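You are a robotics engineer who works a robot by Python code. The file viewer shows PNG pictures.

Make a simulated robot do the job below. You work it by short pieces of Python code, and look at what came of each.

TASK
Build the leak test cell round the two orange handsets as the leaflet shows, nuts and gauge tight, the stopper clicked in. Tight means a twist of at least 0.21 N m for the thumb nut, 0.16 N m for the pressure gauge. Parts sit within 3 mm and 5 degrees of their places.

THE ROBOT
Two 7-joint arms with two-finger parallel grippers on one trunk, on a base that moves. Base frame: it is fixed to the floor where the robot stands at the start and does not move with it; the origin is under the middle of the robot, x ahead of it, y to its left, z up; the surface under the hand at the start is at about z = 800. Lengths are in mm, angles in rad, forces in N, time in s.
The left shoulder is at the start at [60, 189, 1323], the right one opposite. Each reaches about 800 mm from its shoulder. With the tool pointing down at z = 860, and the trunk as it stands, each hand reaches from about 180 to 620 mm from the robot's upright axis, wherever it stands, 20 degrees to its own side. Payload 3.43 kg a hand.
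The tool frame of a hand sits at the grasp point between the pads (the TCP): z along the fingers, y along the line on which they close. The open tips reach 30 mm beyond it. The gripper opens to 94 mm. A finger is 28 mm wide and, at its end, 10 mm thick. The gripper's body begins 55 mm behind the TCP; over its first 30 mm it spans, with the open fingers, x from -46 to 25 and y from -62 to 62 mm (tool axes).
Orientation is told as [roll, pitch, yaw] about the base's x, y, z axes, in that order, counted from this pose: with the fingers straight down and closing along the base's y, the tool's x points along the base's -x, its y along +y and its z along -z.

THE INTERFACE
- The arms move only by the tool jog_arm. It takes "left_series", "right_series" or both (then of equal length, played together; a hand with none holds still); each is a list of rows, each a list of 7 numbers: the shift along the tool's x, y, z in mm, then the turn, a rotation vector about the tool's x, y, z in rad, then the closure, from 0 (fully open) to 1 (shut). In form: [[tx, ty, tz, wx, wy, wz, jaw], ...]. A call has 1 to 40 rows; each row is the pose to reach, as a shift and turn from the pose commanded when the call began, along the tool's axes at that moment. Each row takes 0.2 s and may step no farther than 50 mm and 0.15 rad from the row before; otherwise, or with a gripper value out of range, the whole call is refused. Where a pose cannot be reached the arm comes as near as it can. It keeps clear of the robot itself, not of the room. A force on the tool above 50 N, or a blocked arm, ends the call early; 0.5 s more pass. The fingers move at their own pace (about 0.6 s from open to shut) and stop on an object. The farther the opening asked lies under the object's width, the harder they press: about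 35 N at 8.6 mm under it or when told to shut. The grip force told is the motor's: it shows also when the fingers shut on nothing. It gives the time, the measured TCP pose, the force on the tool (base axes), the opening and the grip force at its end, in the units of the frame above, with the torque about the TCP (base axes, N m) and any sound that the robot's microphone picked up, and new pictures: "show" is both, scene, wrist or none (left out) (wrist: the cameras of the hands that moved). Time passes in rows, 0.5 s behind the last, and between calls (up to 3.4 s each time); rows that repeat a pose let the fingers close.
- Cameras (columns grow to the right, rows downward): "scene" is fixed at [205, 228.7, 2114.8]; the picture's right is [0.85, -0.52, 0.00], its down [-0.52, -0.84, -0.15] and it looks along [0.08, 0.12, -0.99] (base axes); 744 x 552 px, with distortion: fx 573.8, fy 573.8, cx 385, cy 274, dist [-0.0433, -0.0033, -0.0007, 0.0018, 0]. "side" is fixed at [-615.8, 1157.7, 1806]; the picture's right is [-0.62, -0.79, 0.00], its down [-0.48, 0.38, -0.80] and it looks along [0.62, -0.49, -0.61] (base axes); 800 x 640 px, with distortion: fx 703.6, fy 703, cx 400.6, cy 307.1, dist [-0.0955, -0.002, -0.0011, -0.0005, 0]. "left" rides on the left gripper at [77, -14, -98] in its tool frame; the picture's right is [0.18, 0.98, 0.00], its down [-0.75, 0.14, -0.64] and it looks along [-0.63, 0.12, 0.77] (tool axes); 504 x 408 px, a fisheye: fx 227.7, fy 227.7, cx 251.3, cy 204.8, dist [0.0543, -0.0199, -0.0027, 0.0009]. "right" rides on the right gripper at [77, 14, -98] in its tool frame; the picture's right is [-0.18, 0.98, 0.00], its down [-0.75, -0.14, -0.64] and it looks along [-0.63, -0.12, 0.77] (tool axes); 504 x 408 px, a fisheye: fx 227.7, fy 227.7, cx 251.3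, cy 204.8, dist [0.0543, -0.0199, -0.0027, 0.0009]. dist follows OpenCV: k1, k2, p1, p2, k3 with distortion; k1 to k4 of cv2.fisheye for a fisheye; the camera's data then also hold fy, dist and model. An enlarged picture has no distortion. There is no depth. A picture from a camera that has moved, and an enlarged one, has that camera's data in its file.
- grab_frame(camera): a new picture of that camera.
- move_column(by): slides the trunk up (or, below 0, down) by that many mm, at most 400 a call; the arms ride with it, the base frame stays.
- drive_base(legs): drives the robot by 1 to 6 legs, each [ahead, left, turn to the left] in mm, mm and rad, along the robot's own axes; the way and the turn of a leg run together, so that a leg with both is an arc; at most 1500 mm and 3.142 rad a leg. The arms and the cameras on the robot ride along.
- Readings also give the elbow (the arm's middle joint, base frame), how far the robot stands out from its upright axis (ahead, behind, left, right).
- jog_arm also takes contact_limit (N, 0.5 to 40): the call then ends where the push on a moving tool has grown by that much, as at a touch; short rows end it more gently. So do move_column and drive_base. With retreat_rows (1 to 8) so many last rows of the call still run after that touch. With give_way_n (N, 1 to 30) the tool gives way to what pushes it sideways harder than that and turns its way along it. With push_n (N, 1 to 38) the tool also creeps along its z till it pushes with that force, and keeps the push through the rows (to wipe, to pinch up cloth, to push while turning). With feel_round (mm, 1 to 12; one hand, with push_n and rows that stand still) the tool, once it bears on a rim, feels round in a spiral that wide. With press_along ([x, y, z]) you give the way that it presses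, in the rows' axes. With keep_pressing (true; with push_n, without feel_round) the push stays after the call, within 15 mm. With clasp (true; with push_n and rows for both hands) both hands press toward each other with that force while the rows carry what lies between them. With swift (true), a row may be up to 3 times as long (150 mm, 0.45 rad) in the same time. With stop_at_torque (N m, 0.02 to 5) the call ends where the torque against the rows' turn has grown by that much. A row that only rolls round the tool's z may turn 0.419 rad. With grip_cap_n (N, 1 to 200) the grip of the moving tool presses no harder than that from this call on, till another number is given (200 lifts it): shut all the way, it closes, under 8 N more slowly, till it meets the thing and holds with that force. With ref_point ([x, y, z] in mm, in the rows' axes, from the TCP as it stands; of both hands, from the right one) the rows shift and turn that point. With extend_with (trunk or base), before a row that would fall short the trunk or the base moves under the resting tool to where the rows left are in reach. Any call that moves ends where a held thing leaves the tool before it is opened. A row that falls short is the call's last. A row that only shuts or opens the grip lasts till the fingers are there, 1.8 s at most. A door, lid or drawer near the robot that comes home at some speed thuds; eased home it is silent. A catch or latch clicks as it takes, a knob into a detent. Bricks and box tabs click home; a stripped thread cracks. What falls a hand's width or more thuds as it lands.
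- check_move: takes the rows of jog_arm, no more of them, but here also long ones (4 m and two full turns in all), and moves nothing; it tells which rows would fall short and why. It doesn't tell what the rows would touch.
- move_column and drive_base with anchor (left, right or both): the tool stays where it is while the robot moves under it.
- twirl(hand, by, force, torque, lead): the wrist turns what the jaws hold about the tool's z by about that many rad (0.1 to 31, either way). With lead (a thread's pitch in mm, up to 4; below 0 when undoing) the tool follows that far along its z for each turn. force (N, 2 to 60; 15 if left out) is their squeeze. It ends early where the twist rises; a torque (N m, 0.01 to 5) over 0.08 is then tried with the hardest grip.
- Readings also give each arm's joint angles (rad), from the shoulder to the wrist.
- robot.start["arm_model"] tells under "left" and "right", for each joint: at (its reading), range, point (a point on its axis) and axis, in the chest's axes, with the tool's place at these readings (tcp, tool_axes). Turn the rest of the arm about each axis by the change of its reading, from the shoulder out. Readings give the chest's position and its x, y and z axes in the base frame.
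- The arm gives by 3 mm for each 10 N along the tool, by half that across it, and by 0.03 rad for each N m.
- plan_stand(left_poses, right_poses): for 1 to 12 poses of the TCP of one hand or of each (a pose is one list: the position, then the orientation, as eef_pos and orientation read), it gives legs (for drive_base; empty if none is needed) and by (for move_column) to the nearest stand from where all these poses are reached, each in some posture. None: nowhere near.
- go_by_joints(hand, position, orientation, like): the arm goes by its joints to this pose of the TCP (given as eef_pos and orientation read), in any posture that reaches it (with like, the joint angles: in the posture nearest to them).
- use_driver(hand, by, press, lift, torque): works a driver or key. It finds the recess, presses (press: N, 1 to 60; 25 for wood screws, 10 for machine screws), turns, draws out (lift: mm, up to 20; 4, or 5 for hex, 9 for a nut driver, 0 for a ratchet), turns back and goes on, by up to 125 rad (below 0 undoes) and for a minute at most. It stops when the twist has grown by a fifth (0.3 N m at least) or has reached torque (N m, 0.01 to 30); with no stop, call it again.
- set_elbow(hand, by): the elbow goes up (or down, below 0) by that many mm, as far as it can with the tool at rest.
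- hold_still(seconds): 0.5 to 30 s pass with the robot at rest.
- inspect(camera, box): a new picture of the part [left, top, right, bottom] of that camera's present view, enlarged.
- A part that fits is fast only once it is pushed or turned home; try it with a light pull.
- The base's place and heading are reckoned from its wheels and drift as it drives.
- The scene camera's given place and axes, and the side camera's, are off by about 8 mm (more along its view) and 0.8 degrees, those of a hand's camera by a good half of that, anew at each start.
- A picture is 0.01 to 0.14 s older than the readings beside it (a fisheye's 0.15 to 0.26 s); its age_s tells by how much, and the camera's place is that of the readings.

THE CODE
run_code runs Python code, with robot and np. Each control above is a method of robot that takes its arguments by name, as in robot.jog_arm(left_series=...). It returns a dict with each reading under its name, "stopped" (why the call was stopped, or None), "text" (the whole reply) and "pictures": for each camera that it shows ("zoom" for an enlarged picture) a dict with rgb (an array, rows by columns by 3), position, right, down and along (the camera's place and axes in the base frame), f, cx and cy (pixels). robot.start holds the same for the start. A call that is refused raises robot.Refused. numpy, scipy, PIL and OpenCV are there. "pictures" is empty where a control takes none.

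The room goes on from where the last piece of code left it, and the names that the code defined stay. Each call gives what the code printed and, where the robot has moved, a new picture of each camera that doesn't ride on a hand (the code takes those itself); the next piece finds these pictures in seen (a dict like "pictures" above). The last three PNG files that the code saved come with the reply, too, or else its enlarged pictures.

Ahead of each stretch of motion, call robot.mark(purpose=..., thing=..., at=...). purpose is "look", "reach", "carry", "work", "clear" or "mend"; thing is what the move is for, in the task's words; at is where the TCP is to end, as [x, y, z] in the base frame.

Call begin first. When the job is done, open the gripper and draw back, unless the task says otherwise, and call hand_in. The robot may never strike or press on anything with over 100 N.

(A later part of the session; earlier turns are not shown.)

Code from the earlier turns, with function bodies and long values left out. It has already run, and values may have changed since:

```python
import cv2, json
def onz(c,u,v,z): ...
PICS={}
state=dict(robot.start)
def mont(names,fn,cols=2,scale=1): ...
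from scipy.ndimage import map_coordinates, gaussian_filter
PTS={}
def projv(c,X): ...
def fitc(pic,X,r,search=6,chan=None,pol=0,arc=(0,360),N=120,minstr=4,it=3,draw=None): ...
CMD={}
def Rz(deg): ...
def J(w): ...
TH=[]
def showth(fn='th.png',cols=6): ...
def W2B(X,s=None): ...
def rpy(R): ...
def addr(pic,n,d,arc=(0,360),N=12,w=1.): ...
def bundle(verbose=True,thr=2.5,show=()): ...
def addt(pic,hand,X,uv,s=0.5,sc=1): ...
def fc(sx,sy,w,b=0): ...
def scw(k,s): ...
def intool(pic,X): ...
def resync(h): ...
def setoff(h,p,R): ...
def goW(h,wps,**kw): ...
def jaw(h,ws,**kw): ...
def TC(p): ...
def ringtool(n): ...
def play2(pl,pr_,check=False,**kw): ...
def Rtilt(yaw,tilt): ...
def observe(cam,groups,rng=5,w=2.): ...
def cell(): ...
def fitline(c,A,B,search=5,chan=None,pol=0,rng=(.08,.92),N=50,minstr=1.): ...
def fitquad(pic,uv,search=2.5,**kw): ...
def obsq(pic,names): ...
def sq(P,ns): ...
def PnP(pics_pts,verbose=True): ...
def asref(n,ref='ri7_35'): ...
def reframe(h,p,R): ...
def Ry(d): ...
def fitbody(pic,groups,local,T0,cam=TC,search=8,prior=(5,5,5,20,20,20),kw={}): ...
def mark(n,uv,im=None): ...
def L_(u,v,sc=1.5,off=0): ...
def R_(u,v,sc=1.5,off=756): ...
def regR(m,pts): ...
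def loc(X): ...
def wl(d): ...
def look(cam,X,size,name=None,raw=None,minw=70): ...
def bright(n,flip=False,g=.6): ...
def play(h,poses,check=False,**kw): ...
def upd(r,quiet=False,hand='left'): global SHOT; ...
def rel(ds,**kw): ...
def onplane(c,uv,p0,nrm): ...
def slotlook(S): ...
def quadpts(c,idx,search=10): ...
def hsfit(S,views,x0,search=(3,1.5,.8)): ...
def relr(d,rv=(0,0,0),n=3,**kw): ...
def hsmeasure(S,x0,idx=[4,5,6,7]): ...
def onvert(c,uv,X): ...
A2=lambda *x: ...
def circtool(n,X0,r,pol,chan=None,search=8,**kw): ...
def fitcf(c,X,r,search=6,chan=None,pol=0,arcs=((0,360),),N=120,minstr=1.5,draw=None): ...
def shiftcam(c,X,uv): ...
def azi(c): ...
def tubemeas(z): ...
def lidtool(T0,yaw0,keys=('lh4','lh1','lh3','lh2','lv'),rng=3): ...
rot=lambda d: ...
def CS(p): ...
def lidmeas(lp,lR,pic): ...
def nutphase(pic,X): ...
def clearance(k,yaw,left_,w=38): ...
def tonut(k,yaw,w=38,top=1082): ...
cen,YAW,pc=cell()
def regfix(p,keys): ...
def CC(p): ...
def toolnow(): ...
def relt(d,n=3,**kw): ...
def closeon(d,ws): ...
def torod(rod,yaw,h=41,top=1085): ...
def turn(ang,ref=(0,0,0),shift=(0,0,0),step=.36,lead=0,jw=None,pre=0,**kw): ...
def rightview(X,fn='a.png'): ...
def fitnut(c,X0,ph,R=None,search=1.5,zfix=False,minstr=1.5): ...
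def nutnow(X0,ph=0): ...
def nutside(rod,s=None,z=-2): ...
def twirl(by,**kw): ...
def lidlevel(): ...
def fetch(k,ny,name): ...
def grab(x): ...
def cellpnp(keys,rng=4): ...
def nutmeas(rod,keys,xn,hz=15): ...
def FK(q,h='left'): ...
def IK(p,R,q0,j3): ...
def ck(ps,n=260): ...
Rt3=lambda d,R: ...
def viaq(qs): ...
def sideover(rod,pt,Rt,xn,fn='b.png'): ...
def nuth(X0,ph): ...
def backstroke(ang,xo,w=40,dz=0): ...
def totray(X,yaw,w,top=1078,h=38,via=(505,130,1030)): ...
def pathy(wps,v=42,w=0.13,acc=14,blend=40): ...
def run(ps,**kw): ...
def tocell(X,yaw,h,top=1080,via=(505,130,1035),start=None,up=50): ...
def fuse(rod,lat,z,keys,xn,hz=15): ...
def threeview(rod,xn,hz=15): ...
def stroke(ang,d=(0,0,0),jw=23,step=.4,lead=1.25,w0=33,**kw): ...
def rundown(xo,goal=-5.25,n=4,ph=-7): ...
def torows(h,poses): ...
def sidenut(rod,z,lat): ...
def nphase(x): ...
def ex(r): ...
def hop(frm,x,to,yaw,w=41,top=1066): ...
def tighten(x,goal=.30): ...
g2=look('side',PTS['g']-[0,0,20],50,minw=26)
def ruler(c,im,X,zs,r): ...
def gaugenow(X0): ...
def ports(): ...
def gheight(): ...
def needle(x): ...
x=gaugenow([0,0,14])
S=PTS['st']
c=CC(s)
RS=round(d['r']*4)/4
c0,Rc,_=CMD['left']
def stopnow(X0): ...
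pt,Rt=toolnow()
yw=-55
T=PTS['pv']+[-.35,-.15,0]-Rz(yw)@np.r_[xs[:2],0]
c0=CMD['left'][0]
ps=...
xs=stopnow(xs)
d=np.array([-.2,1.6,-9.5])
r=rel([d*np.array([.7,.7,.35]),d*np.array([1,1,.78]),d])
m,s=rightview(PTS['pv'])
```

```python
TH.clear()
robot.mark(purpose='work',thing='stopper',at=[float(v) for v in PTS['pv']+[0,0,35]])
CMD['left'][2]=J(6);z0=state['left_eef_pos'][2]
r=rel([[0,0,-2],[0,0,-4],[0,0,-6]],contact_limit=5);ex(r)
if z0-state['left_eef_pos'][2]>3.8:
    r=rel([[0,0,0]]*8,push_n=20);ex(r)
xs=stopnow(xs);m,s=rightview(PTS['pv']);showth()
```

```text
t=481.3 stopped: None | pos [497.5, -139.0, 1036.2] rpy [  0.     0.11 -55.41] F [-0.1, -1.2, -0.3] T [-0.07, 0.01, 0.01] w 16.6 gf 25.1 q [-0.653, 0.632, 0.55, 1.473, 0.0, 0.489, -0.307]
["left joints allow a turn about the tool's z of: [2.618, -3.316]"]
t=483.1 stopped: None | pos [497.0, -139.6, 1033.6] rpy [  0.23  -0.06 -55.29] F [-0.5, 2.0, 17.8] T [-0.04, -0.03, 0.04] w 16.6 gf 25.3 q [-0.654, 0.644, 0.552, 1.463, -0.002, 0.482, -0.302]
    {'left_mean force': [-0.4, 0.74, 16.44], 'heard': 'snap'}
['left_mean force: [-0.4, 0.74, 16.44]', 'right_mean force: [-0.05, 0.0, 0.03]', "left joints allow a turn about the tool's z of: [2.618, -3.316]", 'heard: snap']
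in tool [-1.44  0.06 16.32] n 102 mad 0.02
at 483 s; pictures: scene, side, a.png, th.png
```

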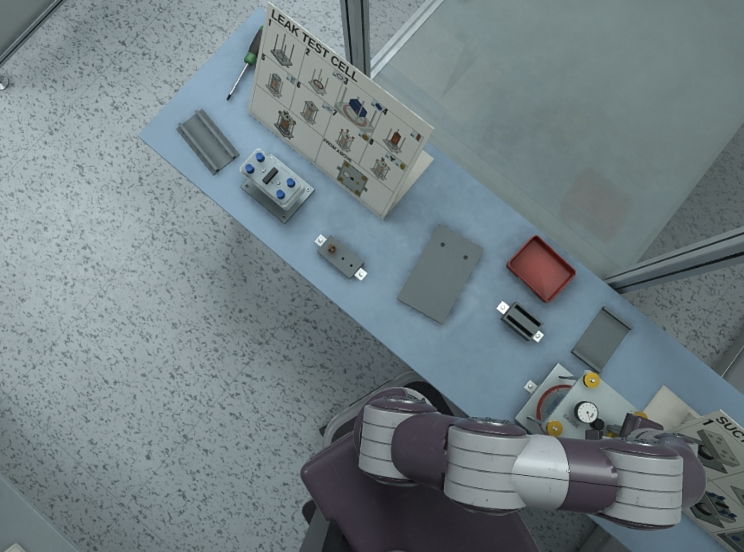

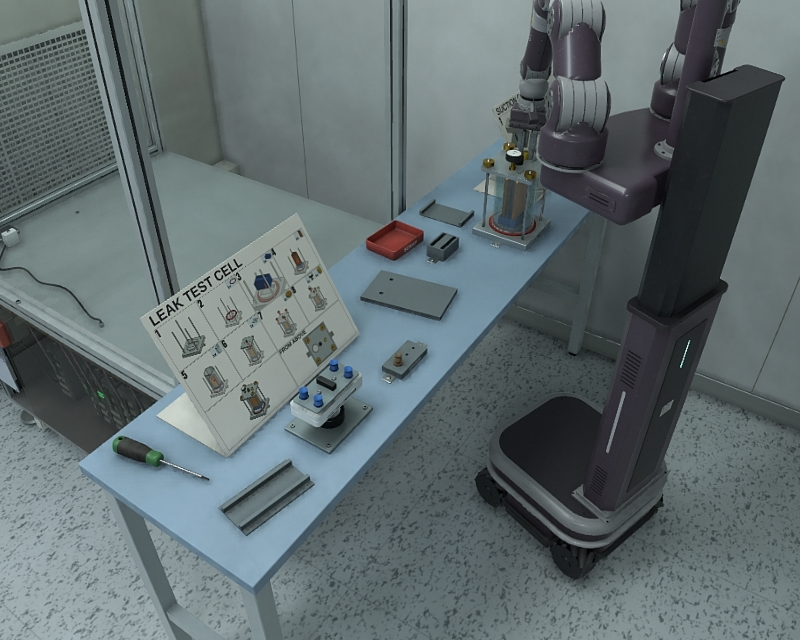

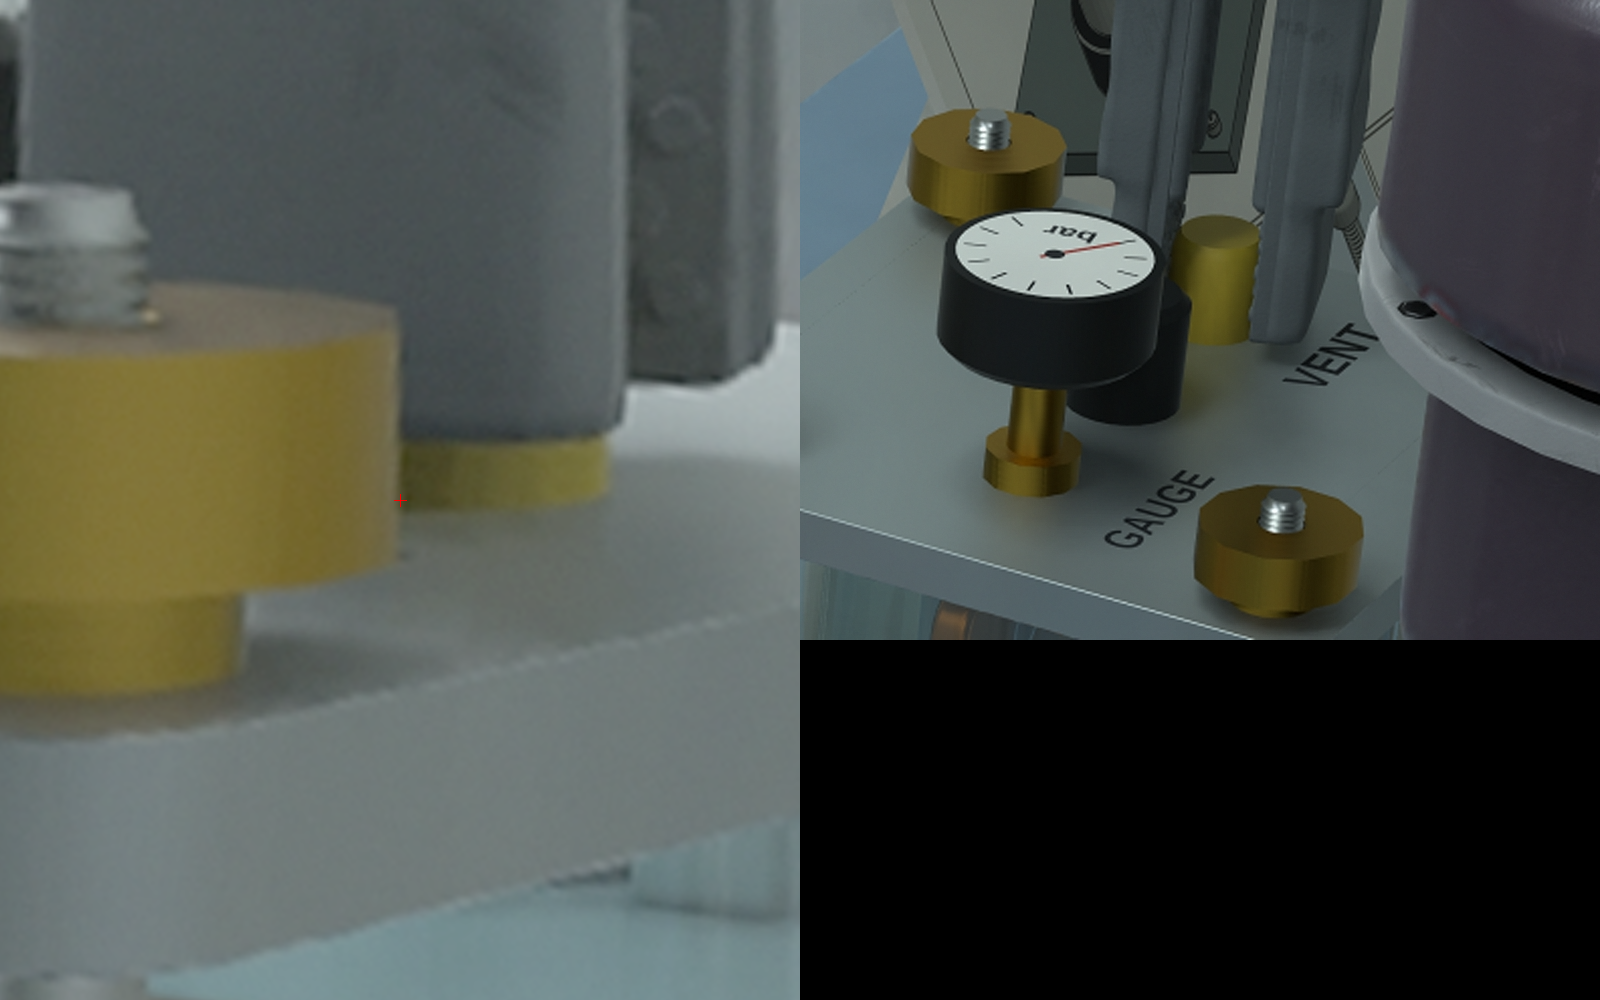

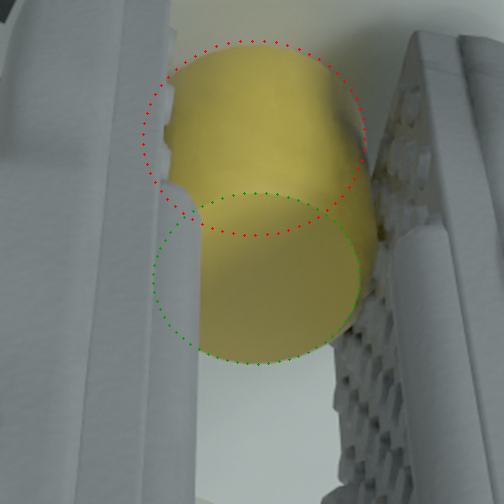

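```python
TH.clear();dz=1.1
for i in range(3):
    r=rel([[0,0,dz]]*4);ex(r);F=r['left_mean force'][2] if 'left_mean force' in r else r['left_wrist_force'][2]
    F=min(F,r['left_wrist_force'][2]+.5)
    if F<-1.8 or 'heard' in r: break
    dz=float(np.clip((F+3)*.3,.7,6))
m,s=rightview(PTS['pv'])
```

```text
t=484.0 stopped: None | pos [497.0, -139.7, 1033.6] rpy [  0.11   0.06 -55.29] F [0.4, 0.8, 15.2] T [0.04, 0.04, 0.02] w 16.6 gf 25.5 q [-0.654, 0.644, 0.552, 1.463, -0.002, 0.483, -0.302]
    {'left_mean force': [-0.04, 1.53, 15.91]}
['left_mean force: [-0.04, 1.53, 15.91]', 'right_mean force: [-0.47, -0.08, -0.11]', "left joints allow a turn about the tool's z of: [2.618, -3.316]"]
t=484.9 stopped: None | pos [497.1, -139.6, 1033.6] rpy [  0.    -0.06 -55.41] F [0.6, -2.7, 1.1] T [-0.09, -0.04, 0.03] w 16.6 gf 25.4 q [-0.653, 0.639, 0.553, 1.468, 0.002, 0.48, -0.307]
    {'left_mean force': [0.47, -2.1, 1.77]}
['left_mean force: [0.47, -2.1, 1.77]', 'right_mean force: [0.02, 0.52, 0.01]', "left joints allow a turn about the tool's z of: [2.618, -3.316]"]
t=485.8 stopped: None | pos [497.1, -139.6, 1033.6] rpy [  0.    -0.06 -55.41] F [1.0, -3.5, -0.7] T [-0.12, -0.08, 0.03] w 16.6 gf 25.6 q [-0.653, 0.637, 0.553, 1.47, 0.002, 0.48, -0.307]
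    {'left_mean force': [0.69, -3.2, -0.71]}
['left_mean force: [0.69, -3.2, -0.71]', 'right_mean force: [-0.27, -0.14, -0.01]', "left joints allow a turn about the tool's z of: [2.618, -3.316]"]
at 486 s; pictures: scene, side, a.png
```

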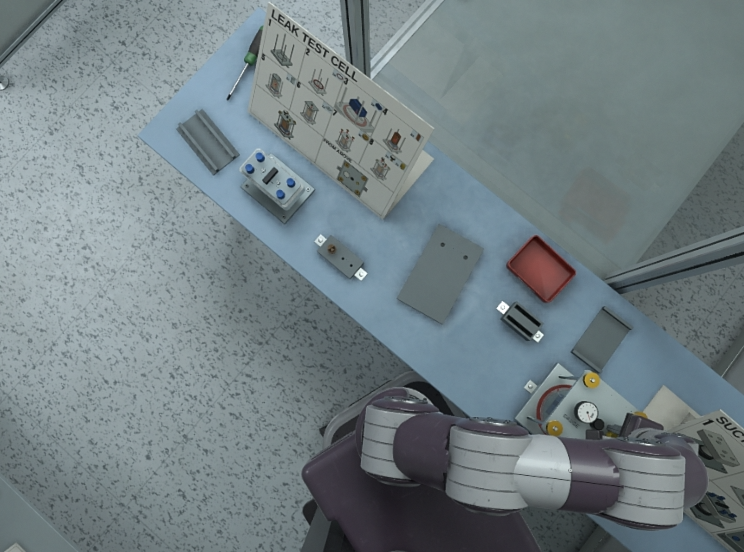

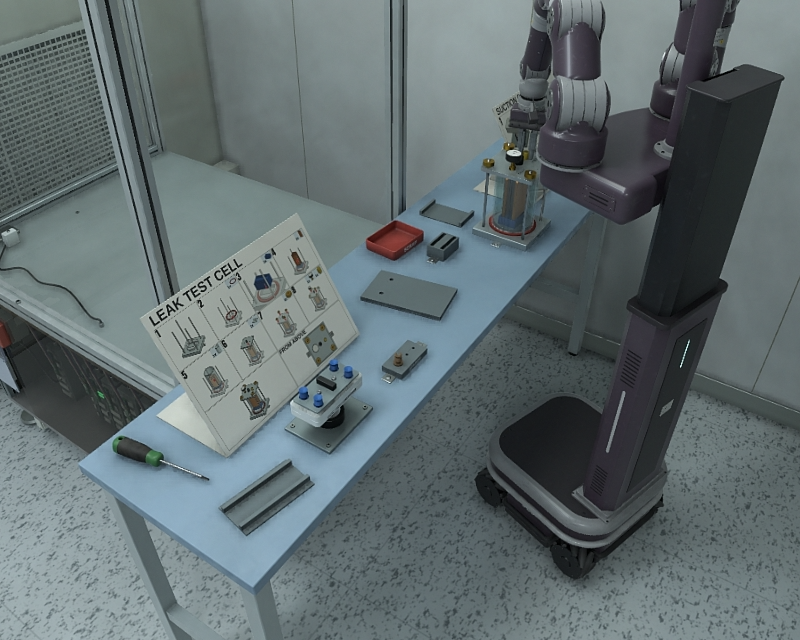

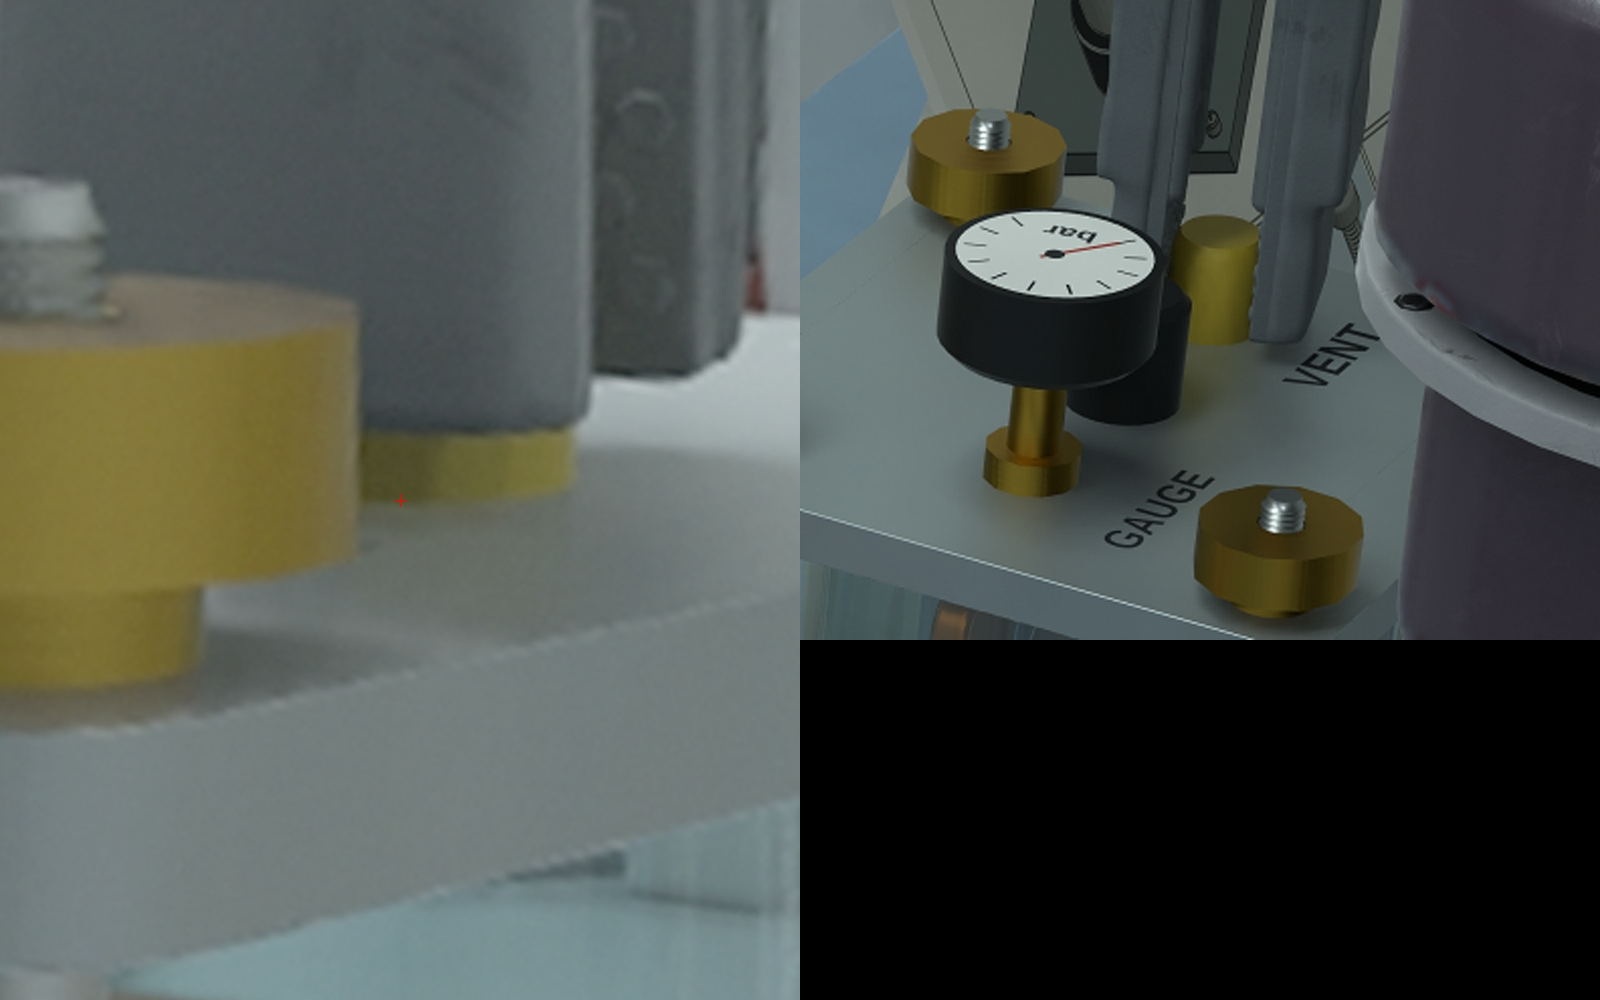

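```python
z0=state['left_eef_pos'][2];r=rel([[0,0,1.1]]*4);ex(r);F=r['left_mean force'][2]
assert F<-1.8 and 'heard' not in r and state['left_eef_pos'][2]-z0<.6,'check'
pt,Rt=toolnow();reframe('left',PTS['pv']+[0,0,35.3],Rt);c0,Rc,_=CMD['left'];CMD['left'][2]=J(32);E=np.array([505,90,1110.])
robot.mark(purpose='clear',thing='stopper',at=[float(v) for v in E])
ps=[(c0,Rc,J(32))]+pathy([(c0+[0,0,1110-c0[2]],-55,J(40)),(E,-55,J(94))],blend=[22],acc=12)
print(np.round([np.r_[p[0],94.2*(1-p[2])] for p in ps]));r=run(ps)
TH.clear()
for k in('At','Bt','Ct'): nutside(k,z=-5.5)
d=fitnut(CC(look('scene',PTS['Dt'],44,minw=30)),PTS['Dt']-[0,0,5.4],0,zfix=True);print('D phase',d[3]%30);gheight()
a_=look('side',[pc,pc+[0,0,215]],200,minw=40);b_=look('scene',[pc,pc+[0,0,215]],200,minw=40);c_=look('right',[pc+[0,0,0],pc+[0,0,215]],160);d_=look('right',[pc+[0,0,170],pc+[0,0,215]],150)
mont([a_,b_,cv2.resize(bright(c_),(800,800)),cv2.resize(bright(d_),(800,800))],'a.png',2);showth()
```

```text
t=486.7 stopped: None | pos [497.0, -139.6, 1033.6] rpy [  0.    -0.17 -55.41] F [2.9, -4.1, -5.6] T [-0.14, -0.08, 0.03] w 16.6 gf 25.0 q [-0.654, 0.634, 0.557, 1.475, 0.002, 0.473, -0.307]
    {'left_mean force': [2.21, -4.67, -5.66]}
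['left_mean force: [2.21, -4.67, -5.66]', 'right_mean force: [-0.16, 0.07, 0.16]', "left joints allow a turn about the tool's z of: [2.618, -3.316]"]
[[ 498. -138. 1033.   32.]
 [ 498. -138. 1041.   33.]
 [ 498. -138. 1061.   35.]
 [ 498. -138. 1092.   38.]
 [ 499. -107. 1110.   47.]
 [ 501.  -66. 1110.   57.]
 [ 502.  -25. 1110.   67.]
 [ 503.   15. 1110.   76.]
 [ 504.   48. 1110.   84.]
 [ 504.   71. 1110.   90.]
 [ 505.   85. 1110.   93.]
 [ 505.   90. 1110.   94.]]
12 rows every row is in reach
t=490.6 stopped: None | pos [506.2, 90.5, 1112.5] rpy [ -0.17   0.23 -55.46] F [0.6, 0.5, -0.4] T [0.02, -0.01, -0.02] w 92.6 gf 0.0 q [-0.065, 0.244, 0.599, 1.822, 0.0, 0.48, -0.897]
["left joints allow a turn about the tool's z of: [2.094, -3.84]"]
nut [ 523.28  -29.14 1013.03  -16.21   14.99] n 106 mad 0.12
nut top vs rod top [ 0.01  0.01 -5.66] phase 13.791484653348313
nut [ 559.82 -139.7  1012.99   -3.43   15.04] n 106 mad 0.13
nut top vs rod top [-0.09 -0.08 -5.46] phase 26.568088333451435
nut [ 413.42  -65.88 1013.02  -14.4    15.01] n 97 mad 0.12
nut top vs rod top [-0.04 -0.04 -5.41] phase 15.603376252014055
nut [ 449.93 -175.97 1013.12   -6.57   14.99] n 110 mad 0.08
D phase 23.43237928592668
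dial above lid [-0.16 -0.15 44.45] 120 0.18
at 491 s; pictures: scene, side, a.png, th.png
```

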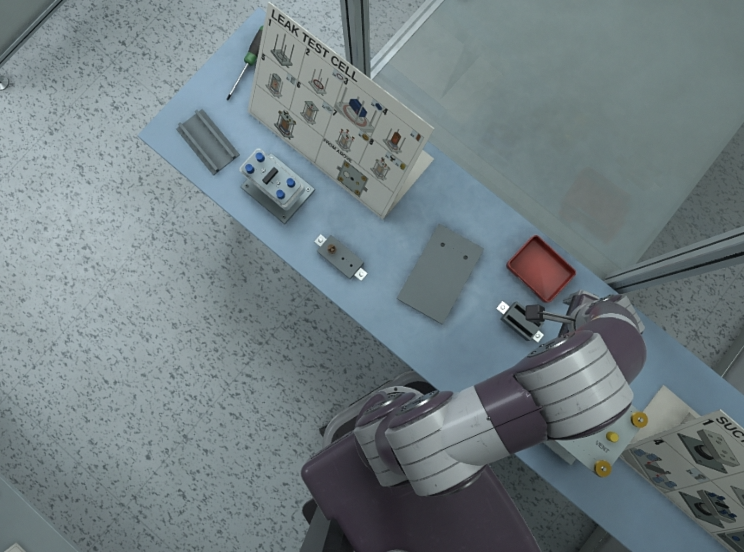

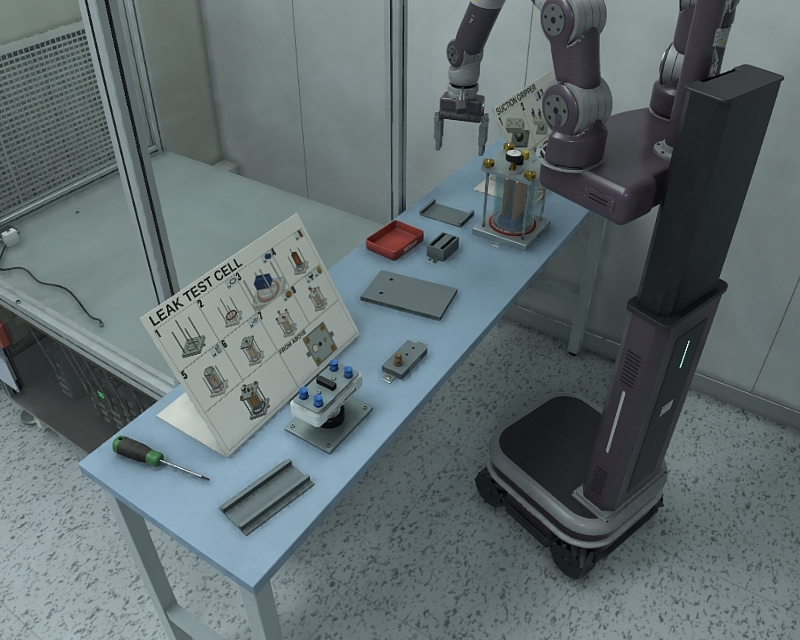

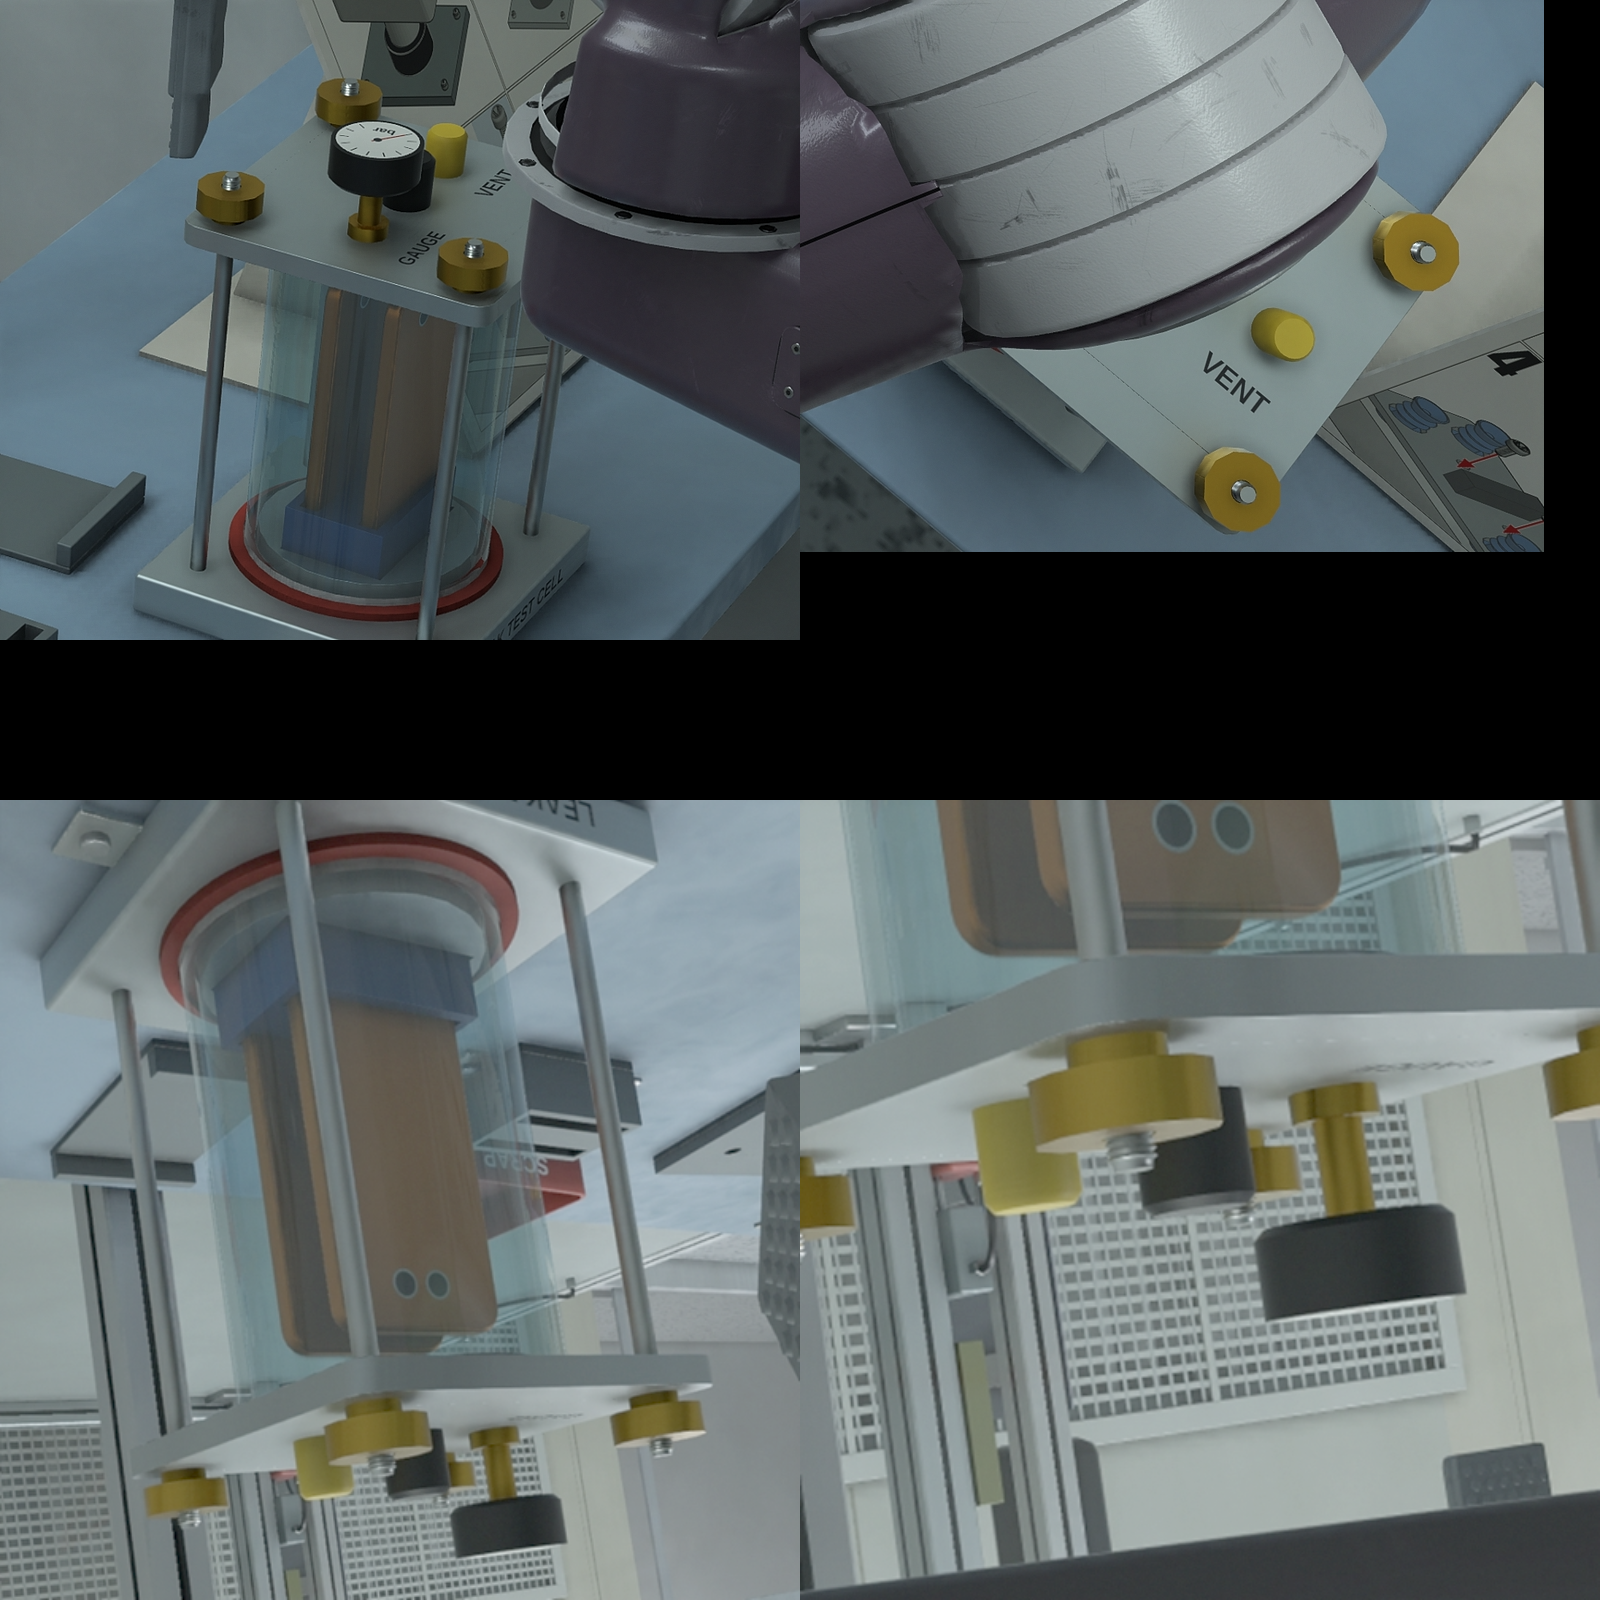

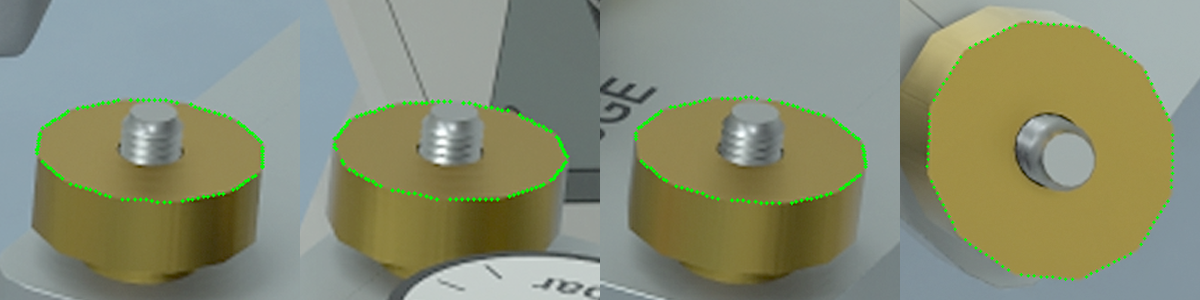

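```python
s=look('side',PTS['pv']+[0,0,20],30,minw=22);c=CS(s);d=fitcf(c,PTS['pv']+[-.3,-.1,19.6],7.5,6,None,0,minstr=.6);print('stopper top above lid',onvert(c,d['uv'],PTS['pv']+[-.35,-.15,0]),d['n'],d['mad'])
c=CS(g2);d=fitcf(c,S,7.5,6,None,0,minstr=.6);print('above tray was',onvert(c,d['uv'],S)[2]+S[2]-810.2)
X=PTS['pg']+[-.15,-.15,44.45];s=look('side',X,46,minw=26);c=CS(s);im=PICS[s]['rgb'].astype(float);a=np.radians(np.arange(0,360,.25));rr=np.linspace(5,12,15)
uv=projv(c,(X+np.stack([np.outer(np.cos(a),rr),np.outer(np.sin(a),rr),np.zeros((len(a),15))],-1)).reshape(-1,3));v=map_coordinates(im[...,0]-im[...,1],[uv[:,1],uv[:,0]],order=1).reshape(len(a),15).mean(1);print('needle',np.degrees(a[gaussian_filter(v,6,mode='wrap').argmax()]))
P0=robot.start['pictures'];print(P0.keys());mont([P0[k]['rgb'] for k in('scene','side') if k in P0]+[seen[k]['rgb'] for k in('scene','side') if k in P0],'a.png',2)
```

```text
stopper top above lid [ 0.07  0.06 19.26] 117 0.1562924528546008
above tray was 19.77925773445031
needle 252.24999999999997
dict_keys(['scene', 'right', 'left', 'side'])
at 491 s; pictures: a.png
```

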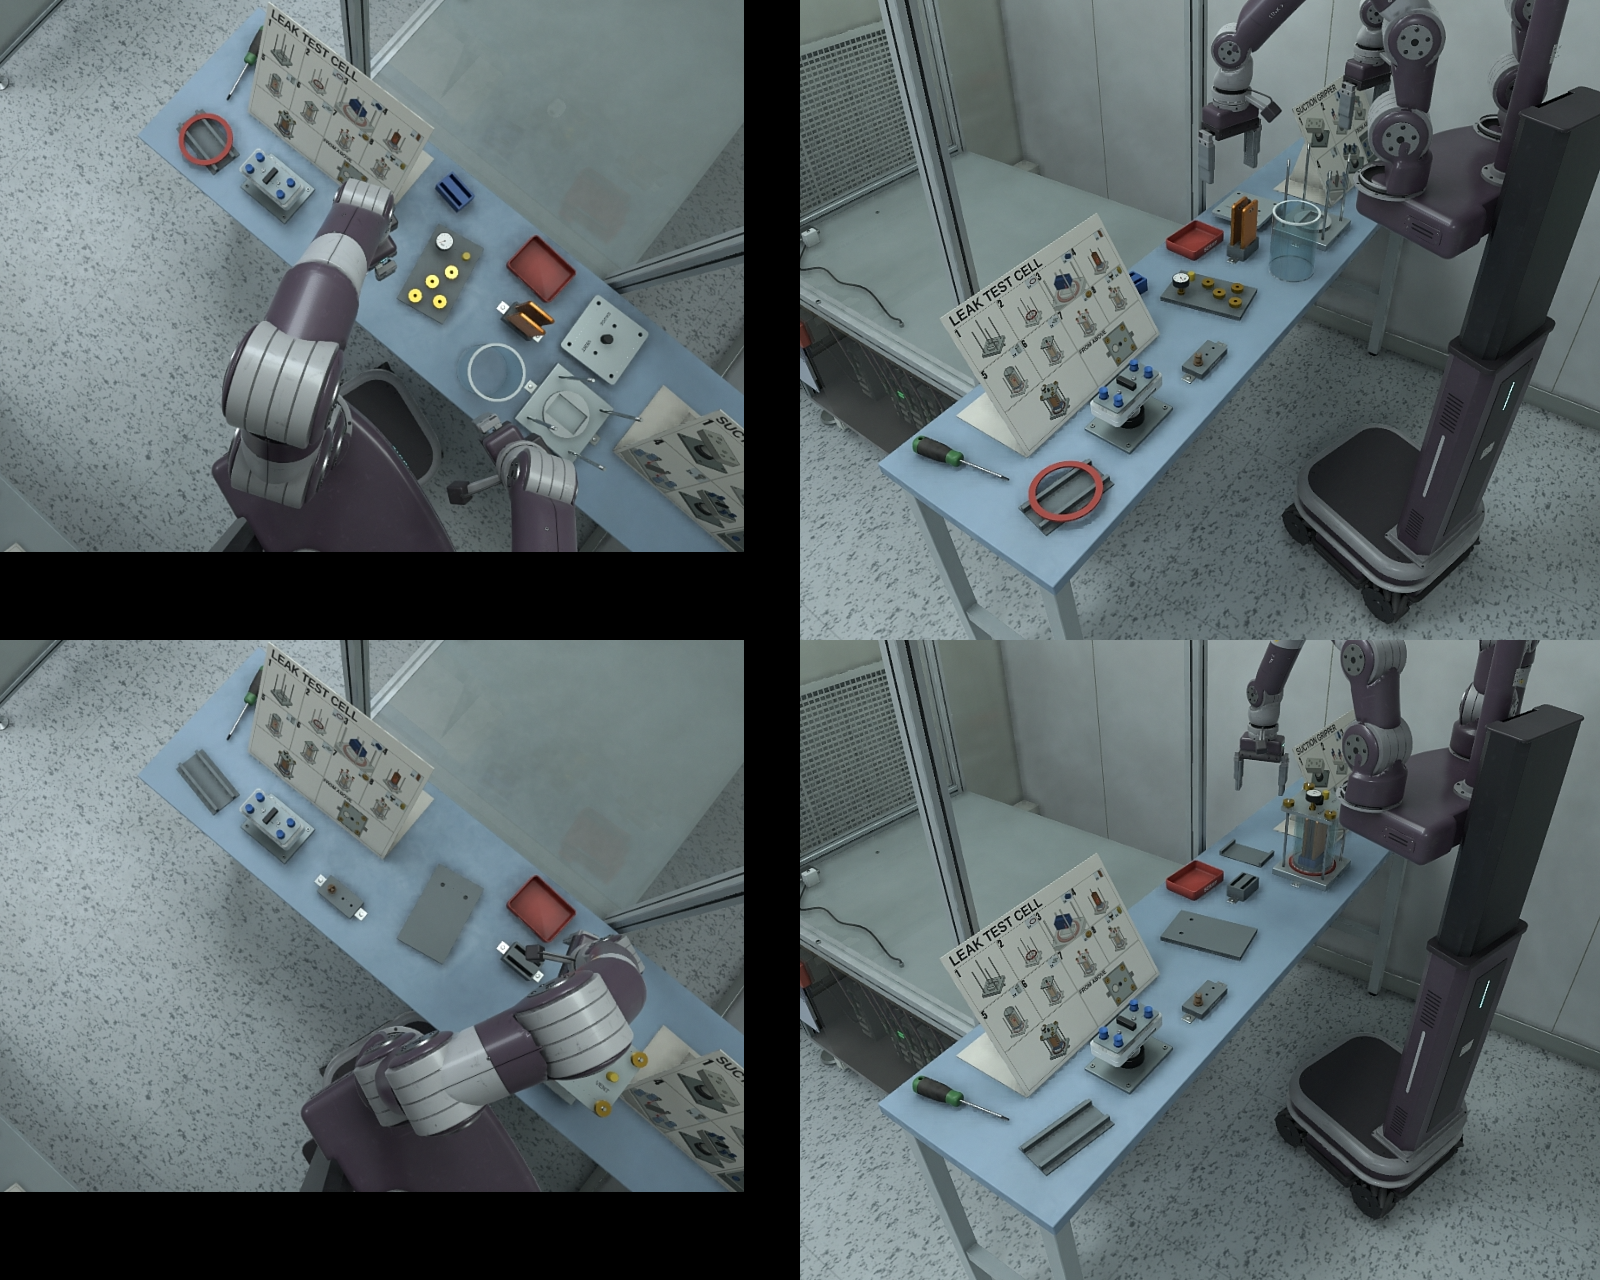

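Request:
hand_in()

```text
Handed in.
```

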